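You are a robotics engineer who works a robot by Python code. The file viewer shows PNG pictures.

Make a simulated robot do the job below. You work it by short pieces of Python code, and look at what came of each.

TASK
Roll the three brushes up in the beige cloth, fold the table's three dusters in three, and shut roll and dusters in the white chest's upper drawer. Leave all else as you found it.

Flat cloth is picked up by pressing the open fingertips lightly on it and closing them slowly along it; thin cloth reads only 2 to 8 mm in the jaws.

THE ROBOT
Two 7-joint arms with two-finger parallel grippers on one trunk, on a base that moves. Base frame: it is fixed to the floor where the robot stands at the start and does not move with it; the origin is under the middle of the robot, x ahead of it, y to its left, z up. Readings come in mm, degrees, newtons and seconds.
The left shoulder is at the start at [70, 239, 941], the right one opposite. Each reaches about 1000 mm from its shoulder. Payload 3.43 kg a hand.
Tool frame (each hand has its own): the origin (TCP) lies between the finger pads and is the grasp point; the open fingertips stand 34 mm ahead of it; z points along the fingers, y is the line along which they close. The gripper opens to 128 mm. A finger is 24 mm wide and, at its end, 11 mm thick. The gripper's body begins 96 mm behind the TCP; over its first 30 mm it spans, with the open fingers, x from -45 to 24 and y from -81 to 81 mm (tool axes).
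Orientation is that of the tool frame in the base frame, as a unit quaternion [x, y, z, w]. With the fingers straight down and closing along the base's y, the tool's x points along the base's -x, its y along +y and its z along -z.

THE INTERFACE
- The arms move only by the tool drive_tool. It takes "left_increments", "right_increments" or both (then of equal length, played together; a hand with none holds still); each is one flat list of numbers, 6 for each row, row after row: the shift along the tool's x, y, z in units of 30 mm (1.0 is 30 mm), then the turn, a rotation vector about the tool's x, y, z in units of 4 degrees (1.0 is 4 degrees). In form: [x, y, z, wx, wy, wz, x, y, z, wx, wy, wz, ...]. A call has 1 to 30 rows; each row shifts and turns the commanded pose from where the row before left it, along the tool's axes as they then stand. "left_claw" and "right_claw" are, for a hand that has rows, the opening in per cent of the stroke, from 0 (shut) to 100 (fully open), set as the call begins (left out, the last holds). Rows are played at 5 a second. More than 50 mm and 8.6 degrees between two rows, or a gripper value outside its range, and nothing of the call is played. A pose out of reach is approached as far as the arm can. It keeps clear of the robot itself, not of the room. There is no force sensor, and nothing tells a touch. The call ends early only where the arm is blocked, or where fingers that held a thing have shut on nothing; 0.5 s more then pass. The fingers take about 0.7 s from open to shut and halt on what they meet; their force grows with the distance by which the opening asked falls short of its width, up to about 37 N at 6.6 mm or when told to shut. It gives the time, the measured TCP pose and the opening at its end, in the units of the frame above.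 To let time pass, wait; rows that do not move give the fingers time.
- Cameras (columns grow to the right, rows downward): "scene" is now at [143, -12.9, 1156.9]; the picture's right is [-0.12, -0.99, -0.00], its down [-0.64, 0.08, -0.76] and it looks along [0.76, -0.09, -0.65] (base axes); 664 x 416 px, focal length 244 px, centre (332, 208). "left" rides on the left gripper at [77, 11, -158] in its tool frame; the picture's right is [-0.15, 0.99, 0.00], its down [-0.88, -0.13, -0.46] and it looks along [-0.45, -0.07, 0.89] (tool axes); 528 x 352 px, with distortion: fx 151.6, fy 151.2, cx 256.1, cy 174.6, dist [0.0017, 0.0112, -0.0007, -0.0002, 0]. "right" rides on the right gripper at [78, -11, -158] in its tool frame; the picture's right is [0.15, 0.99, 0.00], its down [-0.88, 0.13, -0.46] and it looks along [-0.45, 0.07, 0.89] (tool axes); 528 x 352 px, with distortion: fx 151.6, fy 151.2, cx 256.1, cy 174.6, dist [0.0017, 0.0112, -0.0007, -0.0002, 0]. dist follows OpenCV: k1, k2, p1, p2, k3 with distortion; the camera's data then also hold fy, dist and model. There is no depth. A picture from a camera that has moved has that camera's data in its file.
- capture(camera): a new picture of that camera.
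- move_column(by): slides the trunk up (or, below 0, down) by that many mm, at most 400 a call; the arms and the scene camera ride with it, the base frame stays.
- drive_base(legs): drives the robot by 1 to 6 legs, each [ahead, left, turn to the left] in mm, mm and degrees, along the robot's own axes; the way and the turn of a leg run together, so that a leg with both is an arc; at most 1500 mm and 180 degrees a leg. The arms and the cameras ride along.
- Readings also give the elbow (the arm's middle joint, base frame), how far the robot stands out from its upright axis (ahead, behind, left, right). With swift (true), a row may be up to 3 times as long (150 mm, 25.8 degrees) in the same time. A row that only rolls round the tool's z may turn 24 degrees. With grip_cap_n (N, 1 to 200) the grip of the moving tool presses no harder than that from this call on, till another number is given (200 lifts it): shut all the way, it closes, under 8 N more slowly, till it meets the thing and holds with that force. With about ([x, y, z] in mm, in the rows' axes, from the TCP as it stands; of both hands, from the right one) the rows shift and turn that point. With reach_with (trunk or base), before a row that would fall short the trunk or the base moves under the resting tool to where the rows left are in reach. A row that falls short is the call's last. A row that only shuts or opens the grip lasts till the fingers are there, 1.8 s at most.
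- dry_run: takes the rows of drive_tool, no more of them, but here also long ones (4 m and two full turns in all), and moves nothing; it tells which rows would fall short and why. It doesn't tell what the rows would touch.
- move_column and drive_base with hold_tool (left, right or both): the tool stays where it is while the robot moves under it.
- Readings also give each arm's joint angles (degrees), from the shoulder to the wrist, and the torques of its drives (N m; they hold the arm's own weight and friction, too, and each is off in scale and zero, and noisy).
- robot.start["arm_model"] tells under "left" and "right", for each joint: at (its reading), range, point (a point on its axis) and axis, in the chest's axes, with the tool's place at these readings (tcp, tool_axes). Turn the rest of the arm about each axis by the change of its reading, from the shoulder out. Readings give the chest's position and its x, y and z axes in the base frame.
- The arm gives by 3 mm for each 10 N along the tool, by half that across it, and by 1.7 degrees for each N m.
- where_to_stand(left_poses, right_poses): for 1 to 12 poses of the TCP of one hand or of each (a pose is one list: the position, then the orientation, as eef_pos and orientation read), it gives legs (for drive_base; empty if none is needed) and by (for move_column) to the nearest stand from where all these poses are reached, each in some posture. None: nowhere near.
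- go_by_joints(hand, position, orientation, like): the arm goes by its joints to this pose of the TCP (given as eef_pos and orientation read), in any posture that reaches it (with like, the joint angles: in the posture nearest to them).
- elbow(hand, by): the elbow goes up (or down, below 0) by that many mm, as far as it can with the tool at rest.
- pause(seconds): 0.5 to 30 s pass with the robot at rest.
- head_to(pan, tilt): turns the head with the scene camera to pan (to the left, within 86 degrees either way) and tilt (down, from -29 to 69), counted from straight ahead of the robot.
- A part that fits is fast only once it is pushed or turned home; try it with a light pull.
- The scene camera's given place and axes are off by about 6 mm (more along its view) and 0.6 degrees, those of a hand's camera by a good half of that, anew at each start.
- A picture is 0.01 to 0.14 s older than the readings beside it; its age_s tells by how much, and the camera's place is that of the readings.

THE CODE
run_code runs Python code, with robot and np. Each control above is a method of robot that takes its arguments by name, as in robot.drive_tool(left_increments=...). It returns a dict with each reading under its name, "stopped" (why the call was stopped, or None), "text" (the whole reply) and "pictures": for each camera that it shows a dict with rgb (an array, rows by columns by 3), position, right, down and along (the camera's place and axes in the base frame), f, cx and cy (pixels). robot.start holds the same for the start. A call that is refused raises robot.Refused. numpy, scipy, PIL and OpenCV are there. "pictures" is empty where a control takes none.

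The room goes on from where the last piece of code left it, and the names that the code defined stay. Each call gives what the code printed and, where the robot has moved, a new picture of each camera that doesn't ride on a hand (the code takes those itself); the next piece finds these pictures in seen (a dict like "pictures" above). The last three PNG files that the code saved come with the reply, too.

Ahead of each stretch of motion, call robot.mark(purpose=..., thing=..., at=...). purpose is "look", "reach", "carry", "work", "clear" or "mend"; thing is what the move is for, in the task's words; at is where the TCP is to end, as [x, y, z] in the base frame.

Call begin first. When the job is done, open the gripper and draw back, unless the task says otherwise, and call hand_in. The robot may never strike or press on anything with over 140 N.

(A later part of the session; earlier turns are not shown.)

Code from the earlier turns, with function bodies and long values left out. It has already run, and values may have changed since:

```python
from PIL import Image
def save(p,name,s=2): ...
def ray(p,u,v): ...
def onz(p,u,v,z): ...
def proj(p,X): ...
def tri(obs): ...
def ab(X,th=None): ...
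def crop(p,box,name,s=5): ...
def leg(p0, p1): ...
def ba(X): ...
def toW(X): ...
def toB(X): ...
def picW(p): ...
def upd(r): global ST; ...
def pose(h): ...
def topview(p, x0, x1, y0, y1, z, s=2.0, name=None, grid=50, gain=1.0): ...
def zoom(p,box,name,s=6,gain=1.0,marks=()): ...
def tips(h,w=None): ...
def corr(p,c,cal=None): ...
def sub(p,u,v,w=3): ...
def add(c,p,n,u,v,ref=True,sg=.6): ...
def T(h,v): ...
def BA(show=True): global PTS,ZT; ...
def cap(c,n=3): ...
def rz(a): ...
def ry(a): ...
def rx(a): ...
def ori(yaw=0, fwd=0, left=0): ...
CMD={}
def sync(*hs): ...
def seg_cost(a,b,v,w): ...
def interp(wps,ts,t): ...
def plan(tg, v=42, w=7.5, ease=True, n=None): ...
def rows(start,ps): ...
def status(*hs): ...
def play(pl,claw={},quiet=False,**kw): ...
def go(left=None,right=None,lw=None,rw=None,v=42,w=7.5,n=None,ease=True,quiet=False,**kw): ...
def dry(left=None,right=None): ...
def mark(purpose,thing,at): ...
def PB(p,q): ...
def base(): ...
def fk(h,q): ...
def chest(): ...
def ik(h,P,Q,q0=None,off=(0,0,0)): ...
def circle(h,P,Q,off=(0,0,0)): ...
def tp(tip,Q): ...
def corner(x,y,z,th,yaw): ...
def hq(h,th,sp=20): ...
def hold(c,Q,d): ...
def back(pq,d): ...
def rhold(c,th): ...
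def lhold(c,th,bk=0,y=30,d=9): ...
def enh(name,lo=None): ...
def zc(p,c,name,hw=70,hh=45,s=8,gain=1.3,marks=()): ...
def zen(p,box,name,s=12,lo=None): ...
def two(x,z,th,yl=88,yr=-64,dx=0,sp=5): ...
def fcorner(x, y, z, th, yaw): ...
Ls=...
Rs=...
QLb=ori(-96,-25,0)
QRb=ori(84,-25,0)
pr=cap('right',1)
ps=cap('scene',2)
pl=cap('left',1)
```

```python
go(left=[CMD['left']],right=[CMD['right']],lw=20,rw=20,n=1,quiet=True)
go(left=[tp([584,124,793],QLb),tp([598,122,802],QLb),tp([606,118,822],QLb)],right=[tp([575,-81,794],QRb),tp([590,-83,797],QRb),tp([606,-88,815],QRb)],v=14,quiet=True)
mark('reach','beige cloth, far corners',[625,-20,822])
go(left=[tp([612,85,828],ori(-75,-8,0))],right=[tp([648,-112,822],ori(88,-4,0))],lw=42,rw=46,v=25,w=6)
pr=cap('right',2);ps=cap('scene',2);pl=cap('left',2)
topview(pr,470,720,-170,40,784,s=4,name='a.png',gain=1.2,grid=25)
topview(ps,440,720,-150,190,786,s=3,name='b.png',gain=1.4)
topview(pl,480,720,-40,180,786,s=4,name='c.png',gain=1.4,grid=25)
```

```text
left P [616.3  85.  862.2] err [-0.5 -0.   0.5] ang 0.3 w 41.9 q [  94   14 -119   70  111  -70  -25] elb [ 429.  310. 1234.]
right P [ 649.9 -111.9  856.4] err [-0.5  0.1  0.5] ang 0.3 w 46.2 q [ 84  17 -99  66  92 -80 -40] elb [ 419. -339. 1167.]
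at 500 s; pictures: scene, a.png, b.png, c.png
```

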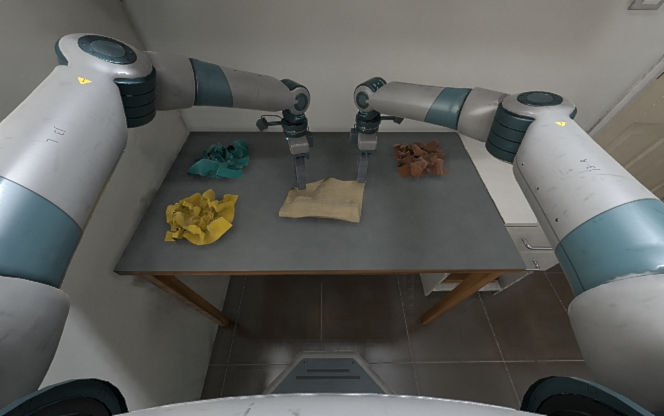

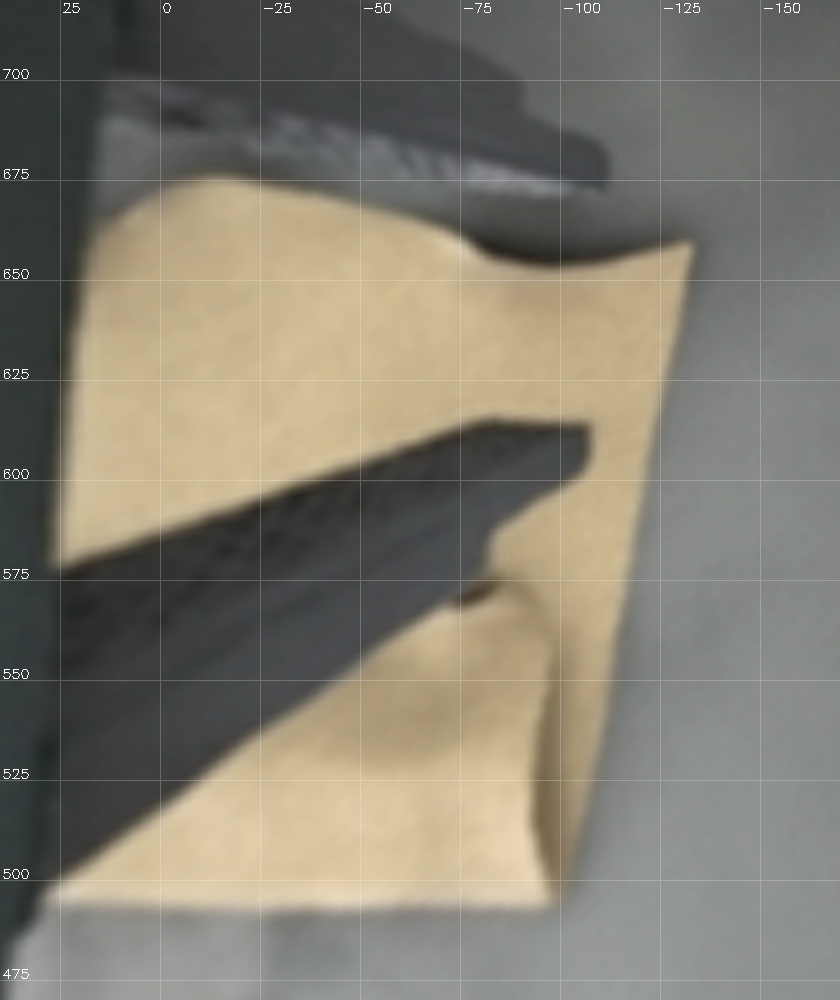

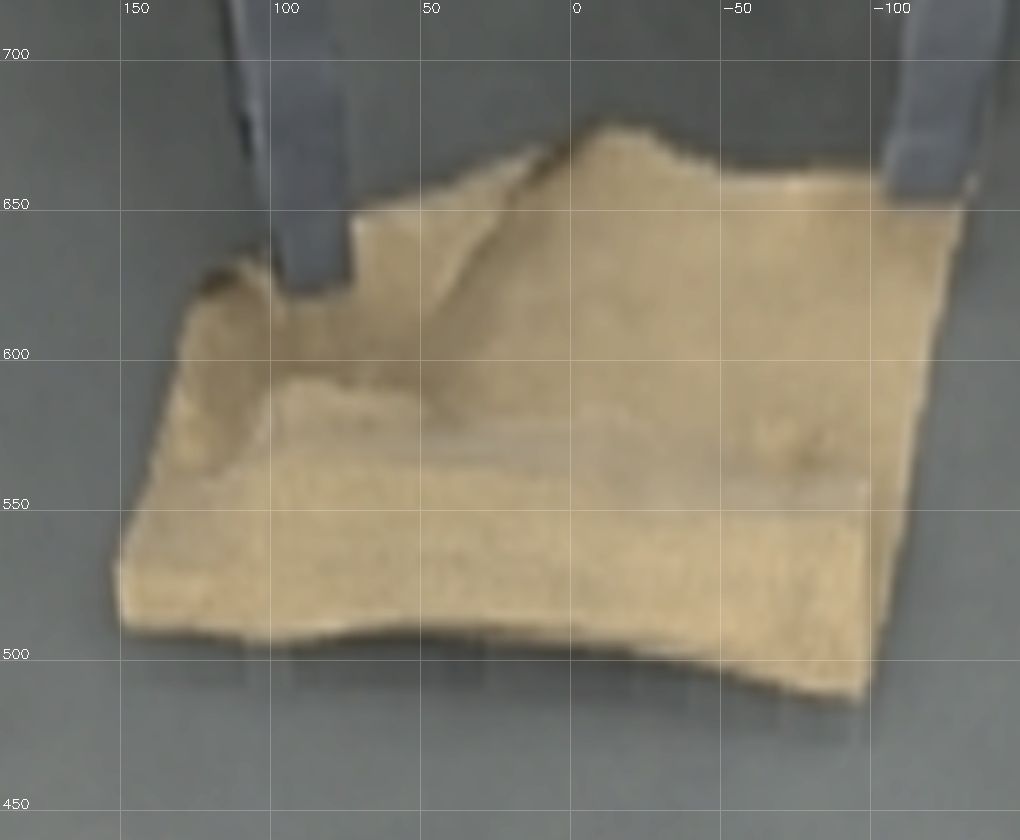

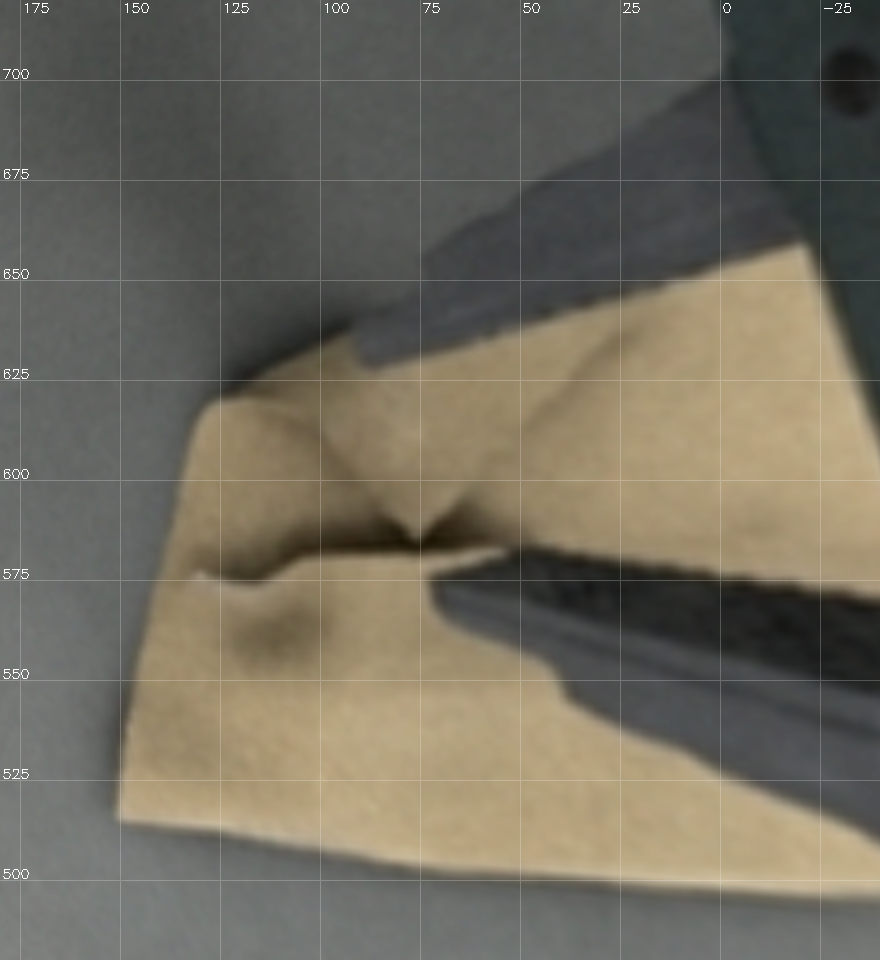

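```python
u=np.array([.72,.70,0]);v_=np.array([.70,-.72,0])
QLd=rz(44)*ori(-90,5,0)
QRp=ori(84,-3,0)
cL=np.array([614.4,62.5,783.8])
go(left=[tp(cL+[0,3,22],QLd),tp(cL,QLd)],right=[tp([644,-112,801],QRp),tp([644,-112,779.4],QRp)],lw=35,rw=36,v=20,w=6)
pr=cap('right',1);pl=cap('left',1)
zc(pr,[644,-112,785],'a.png',hw=70,hh=50,s=7)
zc(pl,cL,'c.png',hw=70,hh=50,s=7,gain=1.6)
```

```text
left P [612.   60.4 818.7] err [-0.3 -0.   1. ] ang 0.2 w 34.8 q [  95   11 -126   79   97  -59   20] elb [ 432.  288. 1233.]
right P [ 644.8 -111.3  814.8] err [-0.9  0.7  1.4] ang 0.3 w 36.1 q [  81   17 -100   66   89  -76  -35] elb [ 416. -338. 1143.]
at 503 s; pictures: scene, a.png, c.png
```

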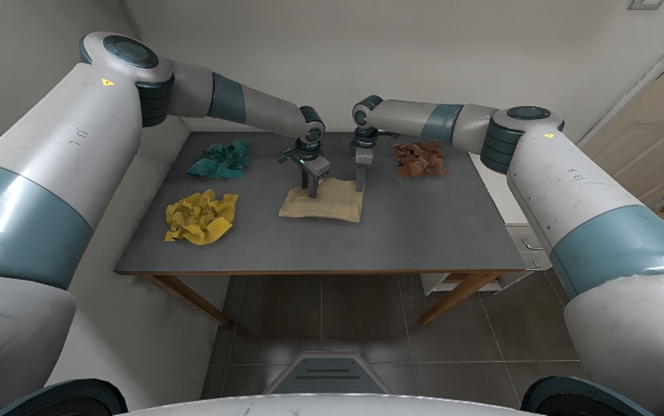

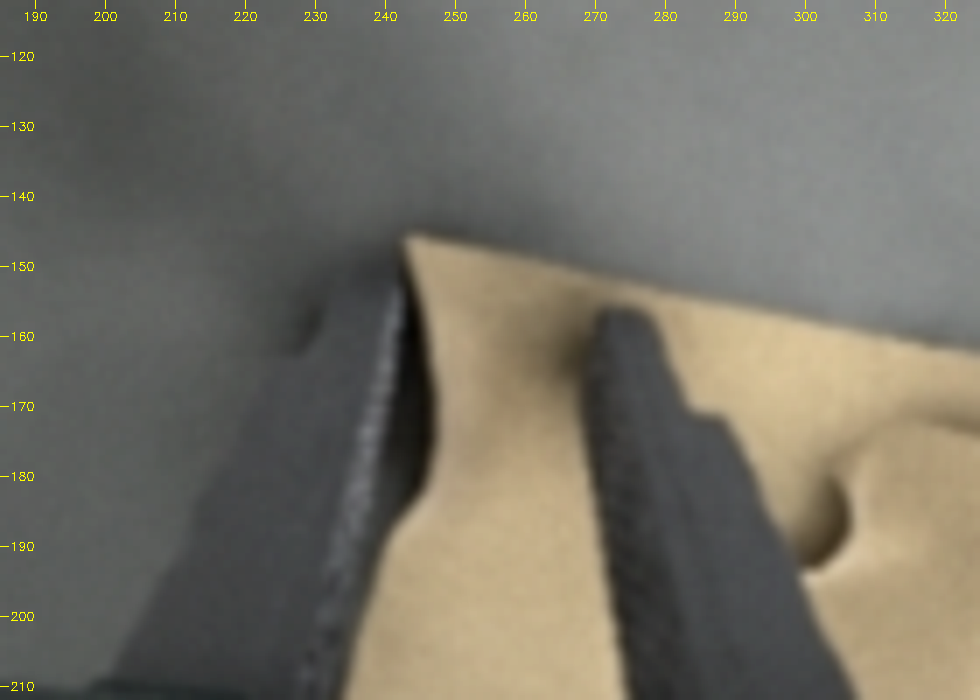

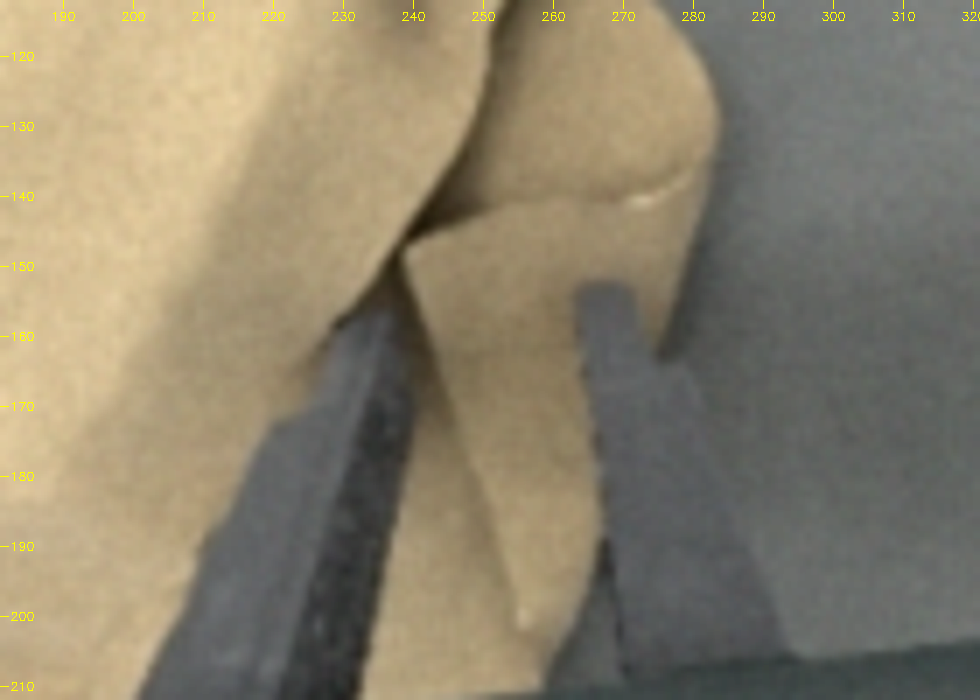

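```python
go(left=[tp(cL+2*u+[0,0,-1],QLd)],right=[tp([644,-112,778.5],QRp)],n=1,quiet=True)
go(left=[tp(cL+4*u+[0,0,-.6],QLd)],right=[CMD['right']],lw=20,rw=20,n=2,quiet=True,grip_cap_n=15)
go(left=[tp(cL+5*u+[0,0,1],QLd)],right=[tp([644,-112,779.5],QRp)],lw=0,rw=0,n=3,grip_cap_n=25)
pr=cap('right',1);pl=cap('left',1)
zc(pr,[644,-112,785],'a.png',hw=70,hh=50,s=7)
zc(pl,cL,'c.png',hw=70,hh=50,s=7,gain=1.6)
```

```text
left P [615.7  64.6 818.8] err [-0.2  0.7  0.1] ang 0.2 w 1.8 q [  95   11 -125   78   97  -59   19] elb [ 432.  290. 1232.]
right P [ 644.9 -111.4  814.6] err [-0.9  0.6  1.1] ang 0.4 w 1.8 q [  81   17 -100   65   89  -77  -36] elb [ 415. -337. 1142.]
at 507 s; pictures: scene, a.png, c.png
```

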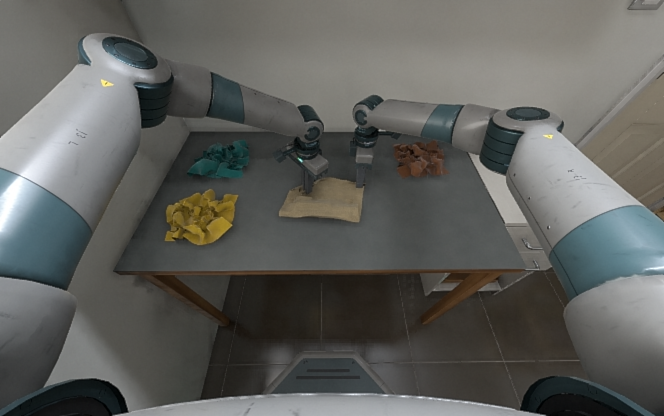

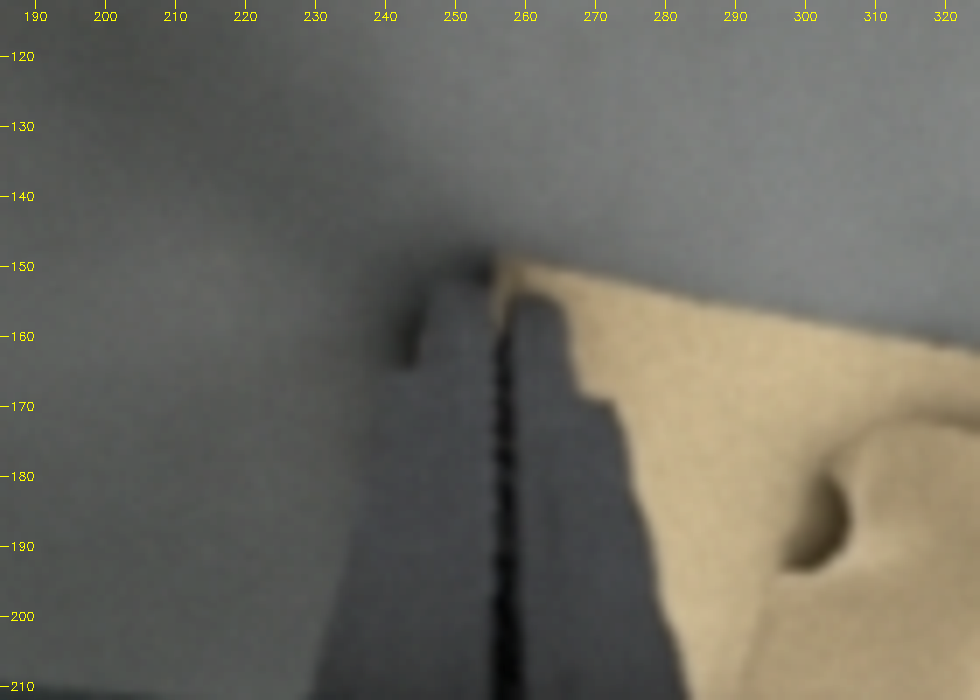

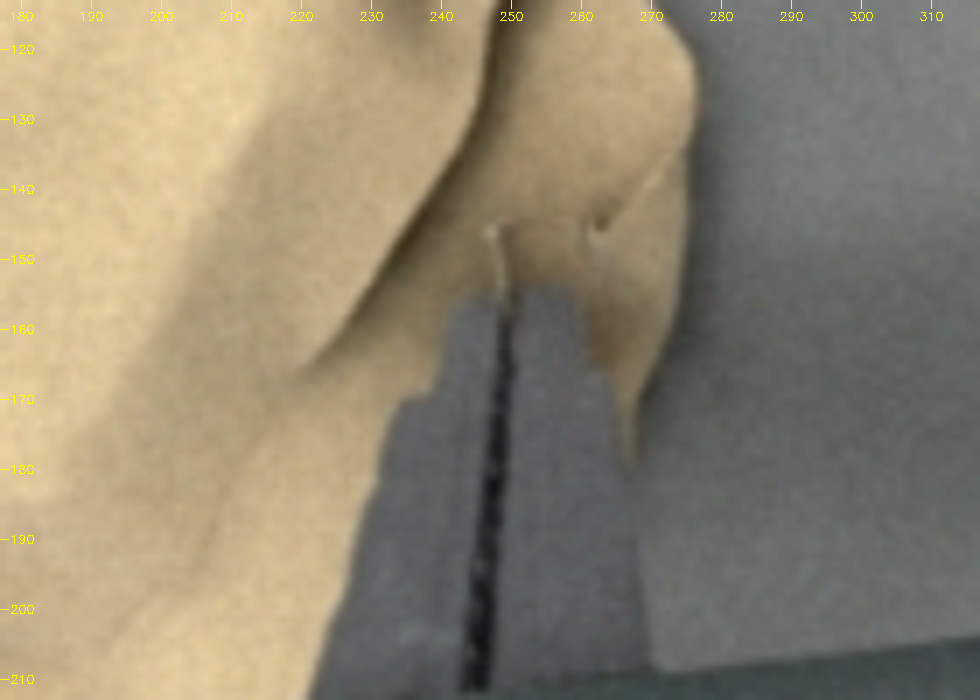

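```python
mark('work','roll brushes in beige cloth',[470,10,822])
Ls=[tp([624,80,815],ori(-62,0,0)),tp([612,94,855],ori(-80,0,0)),tp([570,101,879],ori(-93,2,0)),tp([522,107,867],ori(-96,8,0))]
Rs=[tp([636,-111,813],ori(84,-3,0)),tp([606,-108,853],ori(84,0,0)),tp([553,-103,875],ori(84,2,0)),tp([504,-98,862],ori(84,8,0))]
go(left=Ls,right=Rs,v=20,w=6)
pr=cap('right',1);ps=cap('scene',2);pl=cap('left',1)
zc(pr,[530,-80,800],'a.png',hw=85,hh=60,s=6)
zc(ps,[540,20,800],'b.png',hw=60,hh=38,s=9,gain=1.6)
zc(pl,[540,110,800],'c.png',hw=85,hh=60,s=6,gain=1.6)
```

```text
left P [516.9 107.9 900.9] err [-0.4  0.9  0.2] ang 0.2 w 1.8 q [ 104   25 -123  110   85  -60  -11] elb [ 398.  394. 1299.]
right P [498.2 -97.2 896.5] err [-1.   0.8  0.8] ang 0.4 w 1.8 q [  89   29 -102  112   76  -78    2] elb [ 393. -421. 1204.]
at 510 s; pictures: scene, a.png, b.png, c.png
```

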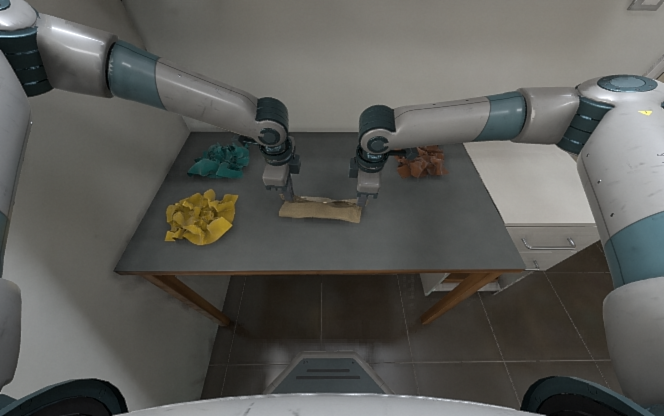

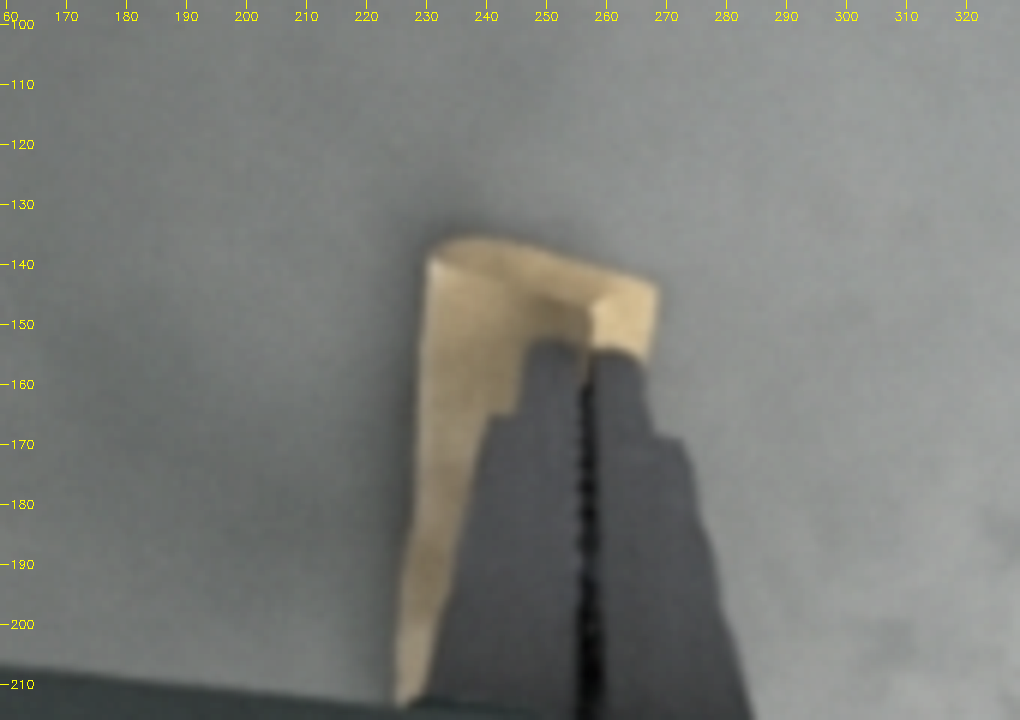

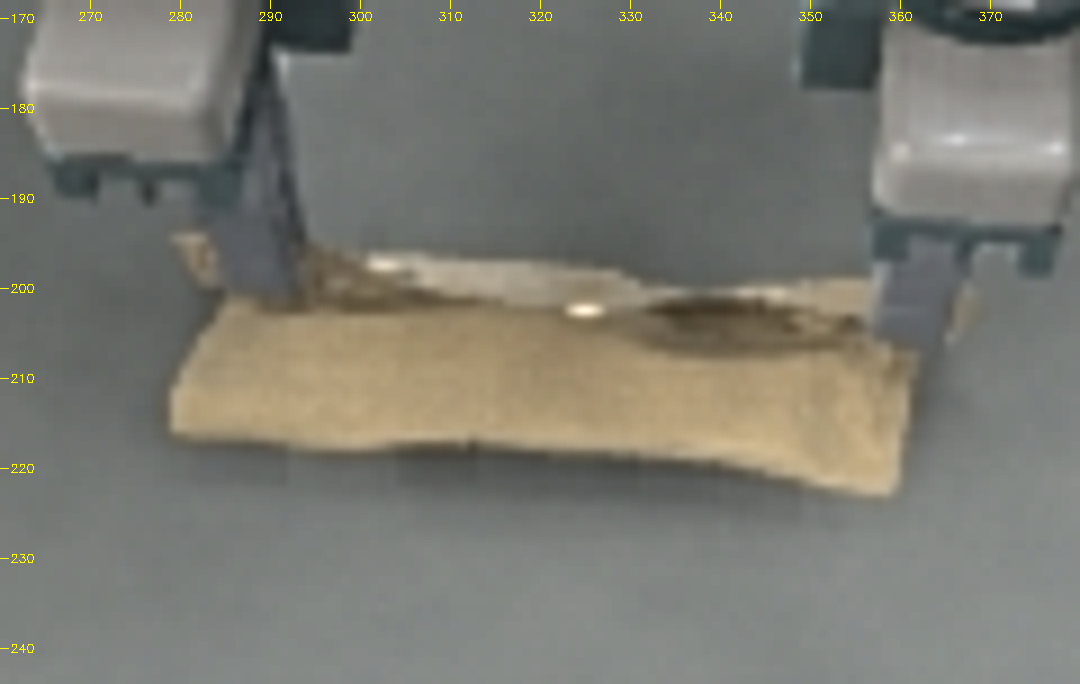

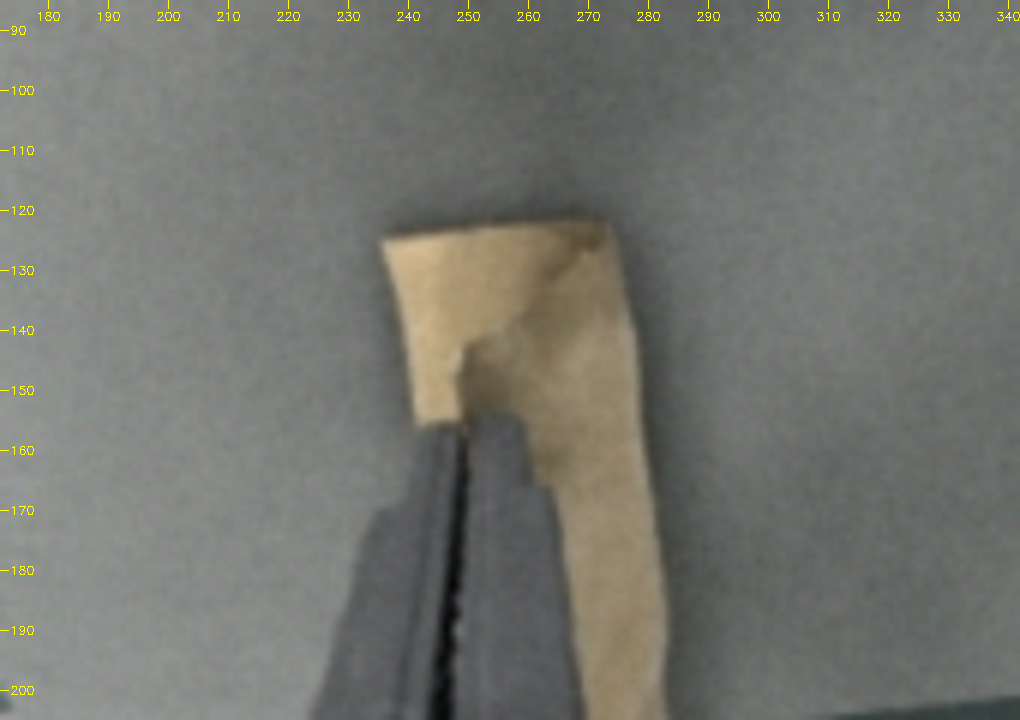

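```python
for z in (790,800):
    print(z,'L near',onz(pl,236,125,z).round(0),'L far',onz(pl,274,123,z).round(0),'L far mid',onz(pl,283,190,z).round(0),'R near',onz(pr,268.5,144,z).round(0),'R far',onz(pr,230,139,z).round(0),'R far mid',onz(pr,225,205,z).round(0))
topview(ps,440,640,-150,190,790,s=3,name='b.png',gain=1.4)
```

```text
790 L near [514. 153. 790.] L far [579. 139. 790.] L far mid [570.  -3. 790.] R near [ 490. -102.  790.] R far [ 558. -106.  790.] R far mid [576.  42. 790.]
800 L near [514. 154. 800.] L far [577. 140. 800.] L far mid [568.   3. 800.] R near [ 490. -105.  800.] R far [ 555. -109.  800.] R far mid [572.  33. 800.]
at 510 s; pictures: b.png
```

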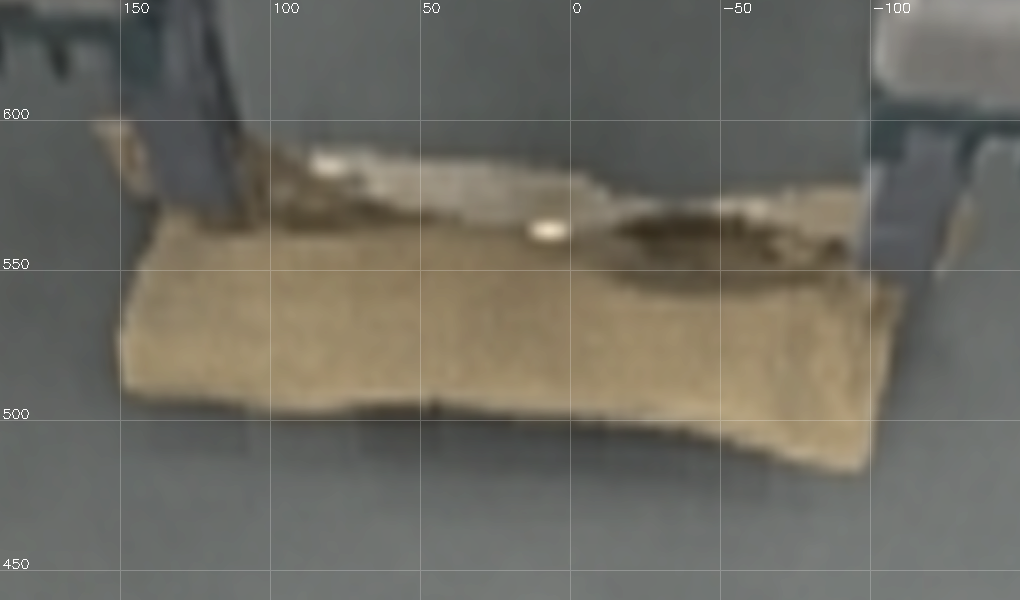

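```python
Ls=[tp([496,110,850],ori(-96,14,0)),tp([481,112,832],ori(-96,20,0))]
Rs=[tp([480,-96,846],ori(84,14,0)),tp([466,-95,829],ori(84,20,0))]
go(left=Ls,right=Rs,v=12,w=4)
pr=cap('right',1);ps=cap('scene',2);pl=cap('left',1)
topview(pr,420,620,-140,60,795,s=4,name='a.png',gain=1.2,grid=25)
zc(ps,[520,20,800],'b.png',hw=60,hh=38,s=9,gain=1.6)
topview(pl,420,620,-20,180,795,s=4,name='c.png',gain=1.4,grid=25)
```

```text
left P [469.7 112.8 863.7] err [ 0.3  0.8 -0.2] ang 0.2 w 1.8 q [ 101   26 -127  125   56  -63   15] elb [ 401.  396. 1272.]
right P [453.3 -93.9 861.8] err [-1.   1.1  0.9] ang 0.3 w 1.8 q [  85   28 -107  126   54  -81   19] elb [ 391. -421. 1171.]
at 512 s; pictures: scene, a.png, b.png, c.png
```

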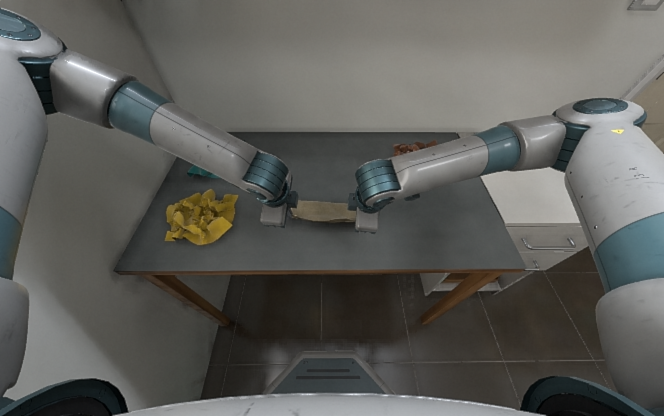

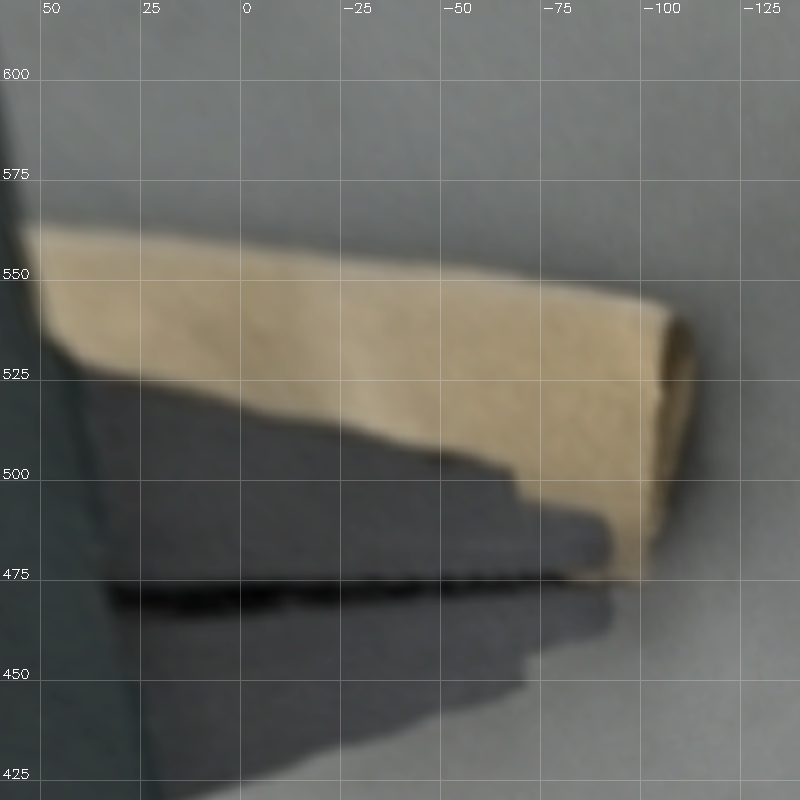

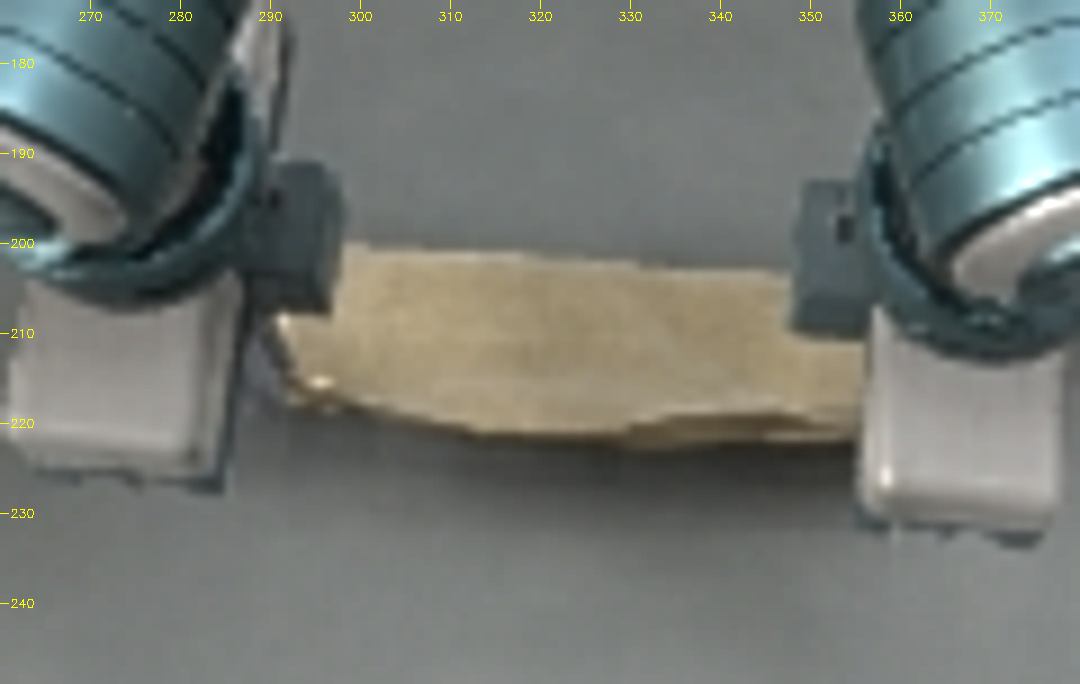

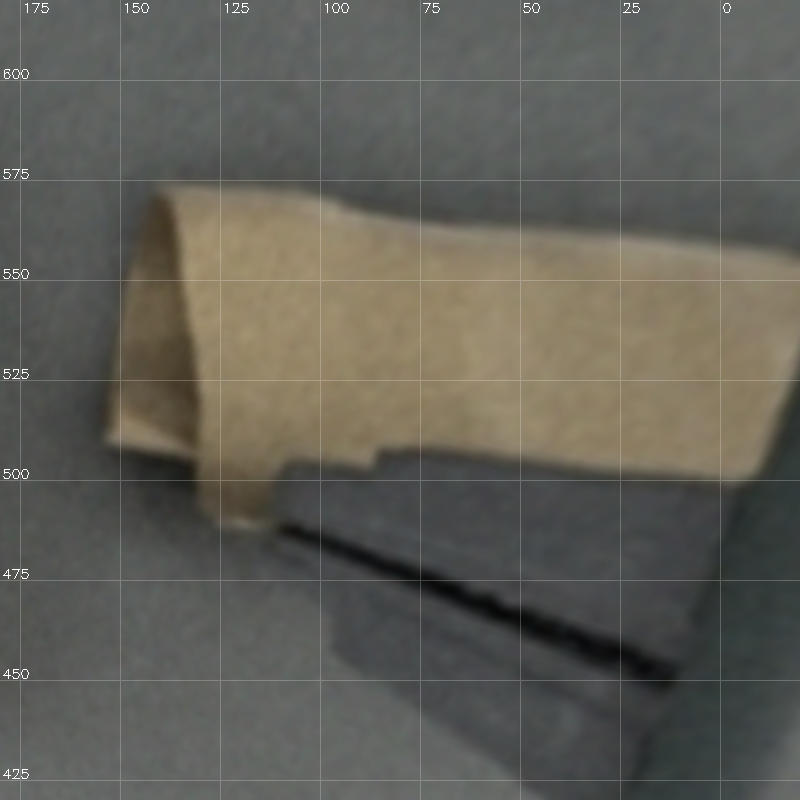

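```python
QLf=ori(-96,28,0);QRf=ori(84,28,0)
go(left=[tp([475,119,810],ori(-96,25,0)),tp([479,121,790],QLf)],right=[tp([460,-96,808],ori(84,25,0)),tp([463,-96,790],QRf)],v=12,w=4)
pr=cap('right',1);ps=cap('scene',2);pl=cap('left',1)
topview(pr,420,620,-140,60,795,s=4,name='a.png',gain=1.2,grid=25)
zc(ps,[520,20,800],'b.png',hw=60,hh=38,s=9,gain=1.6)
topview(pl,420,620,-20,180,795,s=4,name='c.png',gain=1.4,grid=25)
```

```text
left P [462.6 120.7 819.7] err [-0.4 -0.3 -0.3] ang 0.3 w 1.8 q [  91   27 -127  127   38  -72   22] elb [ 401.  405. 1205.]
right P [446.  -93.4 820.5] err [-1.   2.6  0.5] ang 0.6 w 1.8 q [  79   28 -112  128   37  -84   26] elb [ 386. -414. 1128.]
at 514 s; pictures: scene, a.png, b.png, c.png
```

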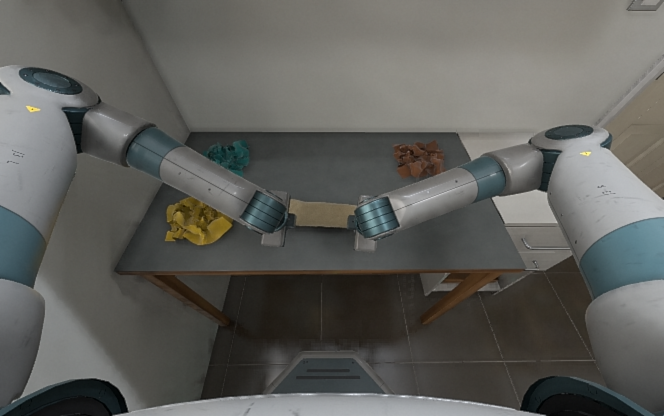

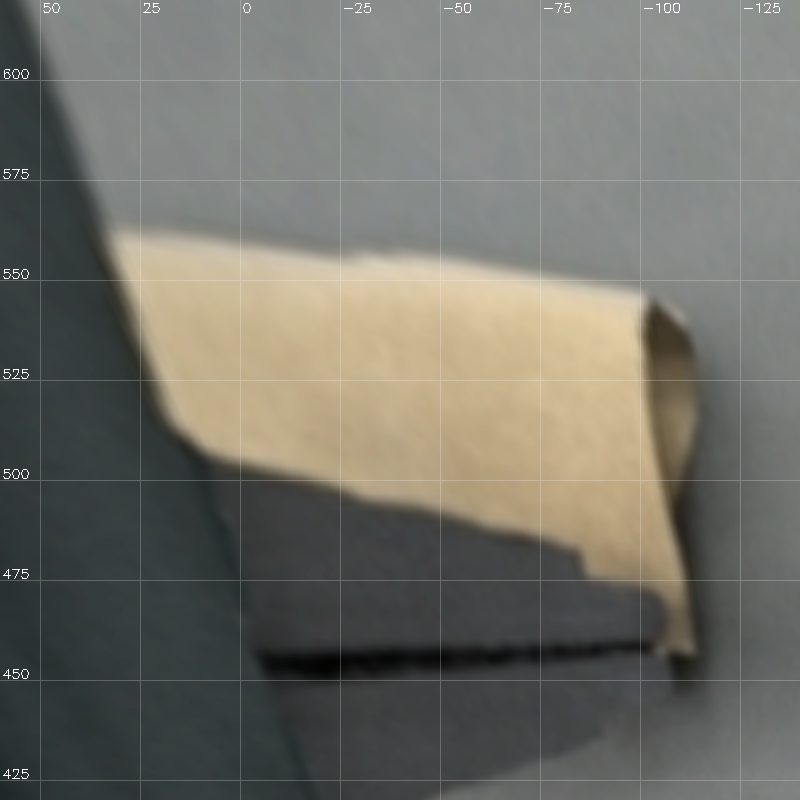

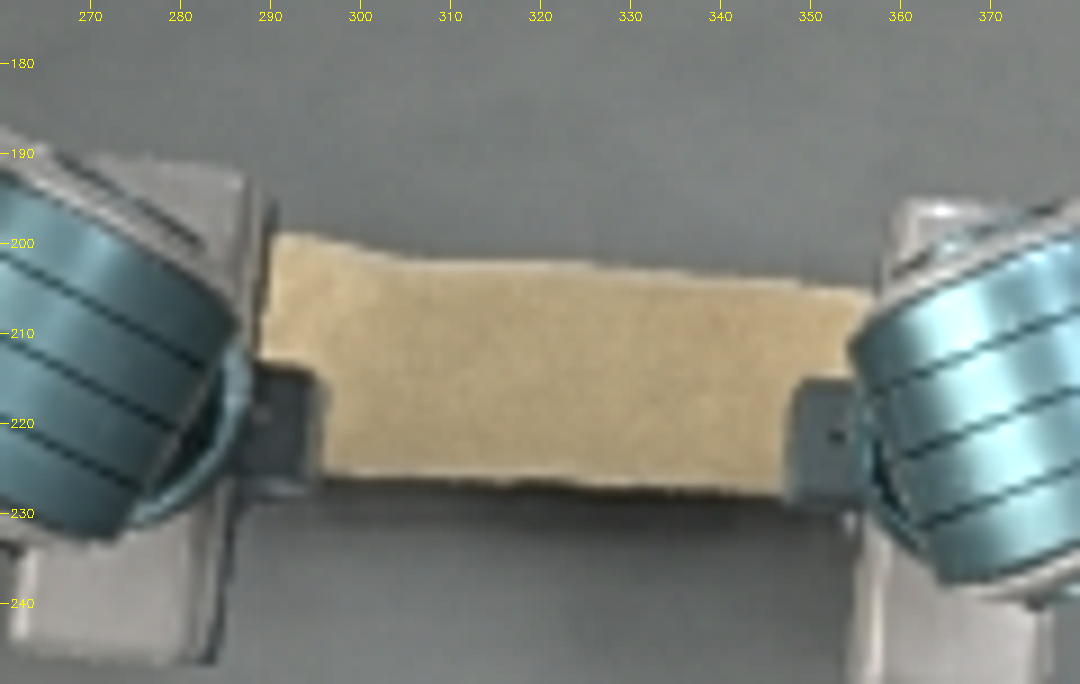

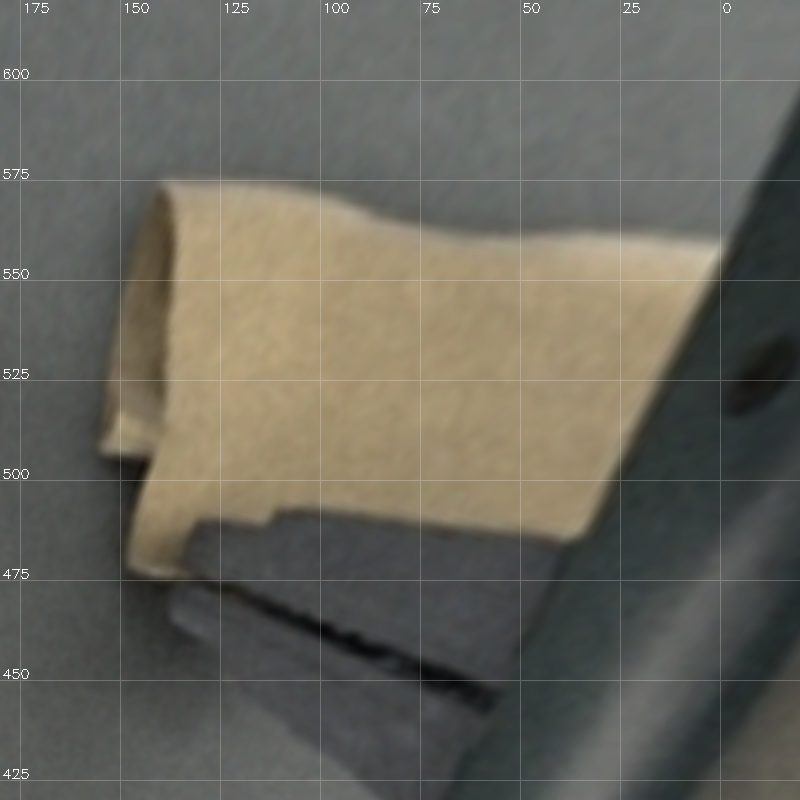

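```python
mark('clear','roll',[500,20,900])
go(left=[tp([479,119,789],QLf)],right=[tp([463,-94,789],QRf)],n=1,quiet=True)
go(left=[CMD['left']],right=[CMD['right']],lw=20,rw=20,n=1,quiet=True)
go(left=[tp([466,120,788],QLf),tp([452,121,790],QLf),tp([440,123,808],ori(-96,24,0)),tp([470,150,860],ori(-96,10,0))],
   right=[tp([450,-93,788],QRf),tp([436,-92,790],QRf),tp([426,-96,808],ori(84,24,0)),tp([500,-200,850],ori(86,5,14))],v=22,w=6)
pr=cap('right',2);ps=cap('scene',2);pl=cap('left',2)
zc(pr,[515,-100,795],'a.png',hw=55,hh=40,s=9)
topview(ps,420,640,-150,190,795,s=3,name='b.png',gain=1.4)
zc(pl,[540,140,795],'c.png',hw=65,hh=45,s=8,gain=1.6)
```

```text
left P [463.6 150.1 893. ] err [-0.5  0.1 -0.5] ang 0.2 w 19.8 q [ 104   32 -125  123   74  -62   -2] elb [ 377.  442. 1292.]
right P [ 496.2 -207.6  883.5] err [-0.9  0.7  0.6] ang 0.2 w 19.8 q [  89   49 -105  114   84  -61  -22] elb [ 306. -546. 1203.]
at 518 s; pictures: scene, a.png, b.png, c.png
```

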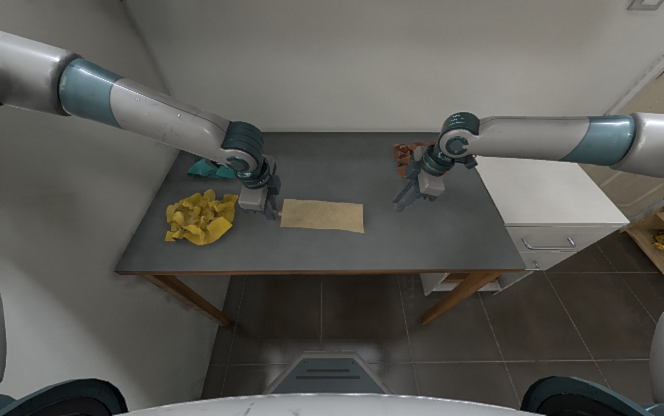

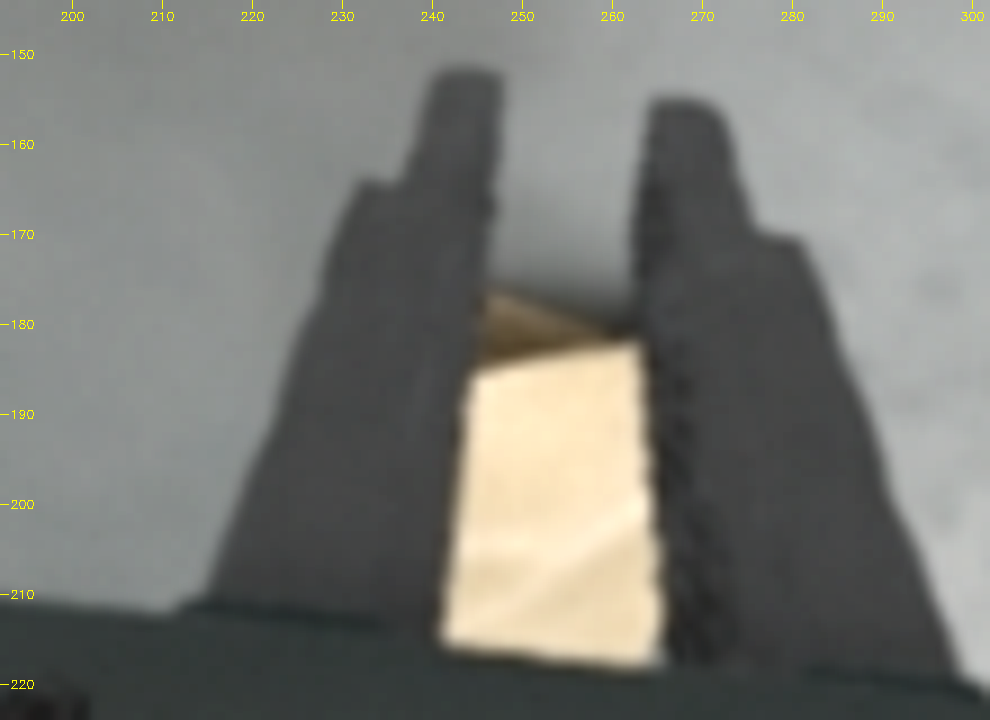

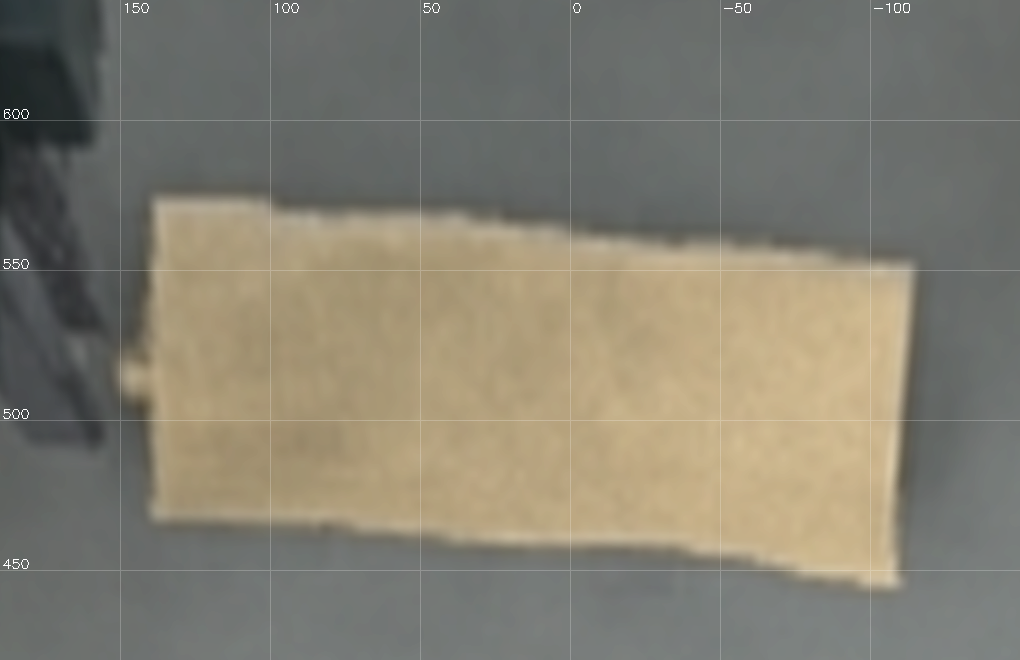

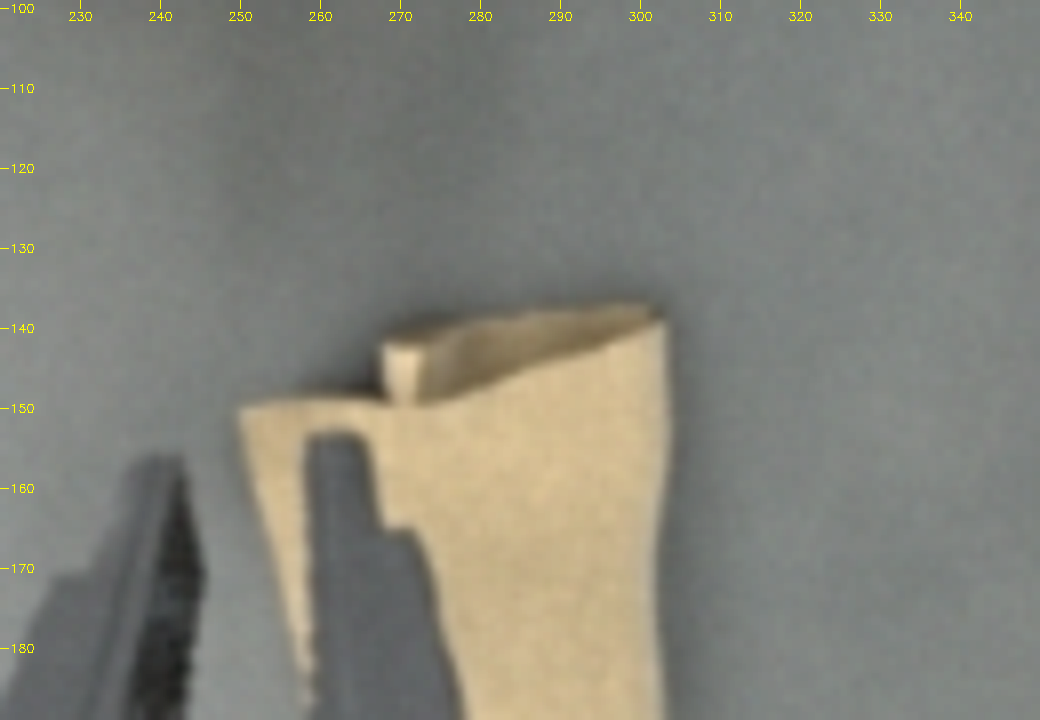

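```python
mark('look','roll',[520,-150,848])
go(right=[tp([512,-125,830],ori(86,0,58))],v=35,w=7.5)
pr=cap('right',4)
u_,v2=proj(pr,[520,-105,795]);print(u_,v2,pr['position'])
im=Image.fromarray(pr['rgb']).crop((int(u_-50),int(v2-30),int(u_+50),int(v2+30))).rotate(180).resize((1100,660),Image.LANCZOS)
Image.fromarray(np.clip(np.array(im)*1.35,0,255).astype(np.uint8)).save('a.png')
```

```text
right P [ 511.1 -153.7  848.6] err [-0.9  0.1  0.6] ang 0.3 w 19.8 q [ 61  52 -85  95 131 -44 -76] elb [ 258. -558. 1078.]
250.5241012061066 139.51122551567238 [ 517.1 -322.8  863.7]
at 520 s; pictures: scene, a.png
```

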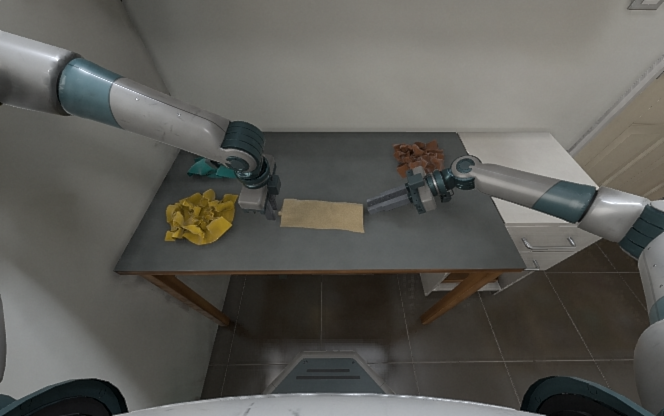

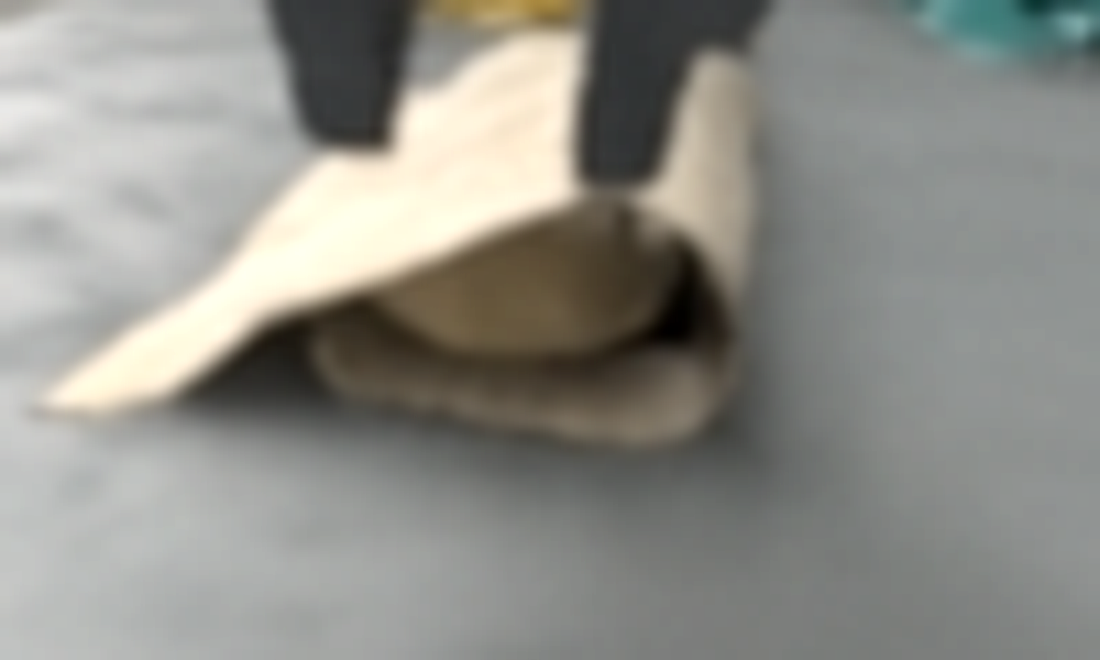

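```python
ps=cap('scene',2);pl=cap('left',2)
u0,v0=int(u_-50),int(v2-30)
def unrot(X,Y):return u0+100-X/11, v0+60-Y/11
print('R corner',onz(pr,*unrot(40,412),780).round(1))
def ony(p,u,v,y):
    d=ray(p,u,v);return p['position']+d*(y-p['position'][1])/d[1]
for nm,X,Y,y in [('near fold',310,340,-102),('top',605,190,-104),('far',738,340,-108),('dip',520,357,-97),('hem end',630,212,-95),('bottom',600,442,-108),('tail bend',260,328,-106)]:
    print(nm,ony(pr,*unrot(X,Y),y).round(1))
print('L corner',onz(pl,250,150,781).round(1),'L near fold',onz(pl,268,143,790).round(1),'L far',onz(pl,303.5,139,795).round(1))
topview(ps,420,640,-150,190,781,s=3,name='b.png',gain=1.4)
```

```text
R corner [ 454.2 -110.3  780. ]
near fold [ 488.4 -102.   789.6]
top [ 526.9 -104.   813.5]
far [ 545.4 -108.   795.7]
dip [517.  -97.  787.6]
hem end [531.  -95.  808.6]
bottom [ 528.3 -108.   780.6]
tail bend [ 482.1 -106.   792.1]
L corner [476.  145.7 781. ] L near fold [510.5 151.2 790. ] L far [575.5 140.4 795. ]
at 520 s; pictures: b.png
```

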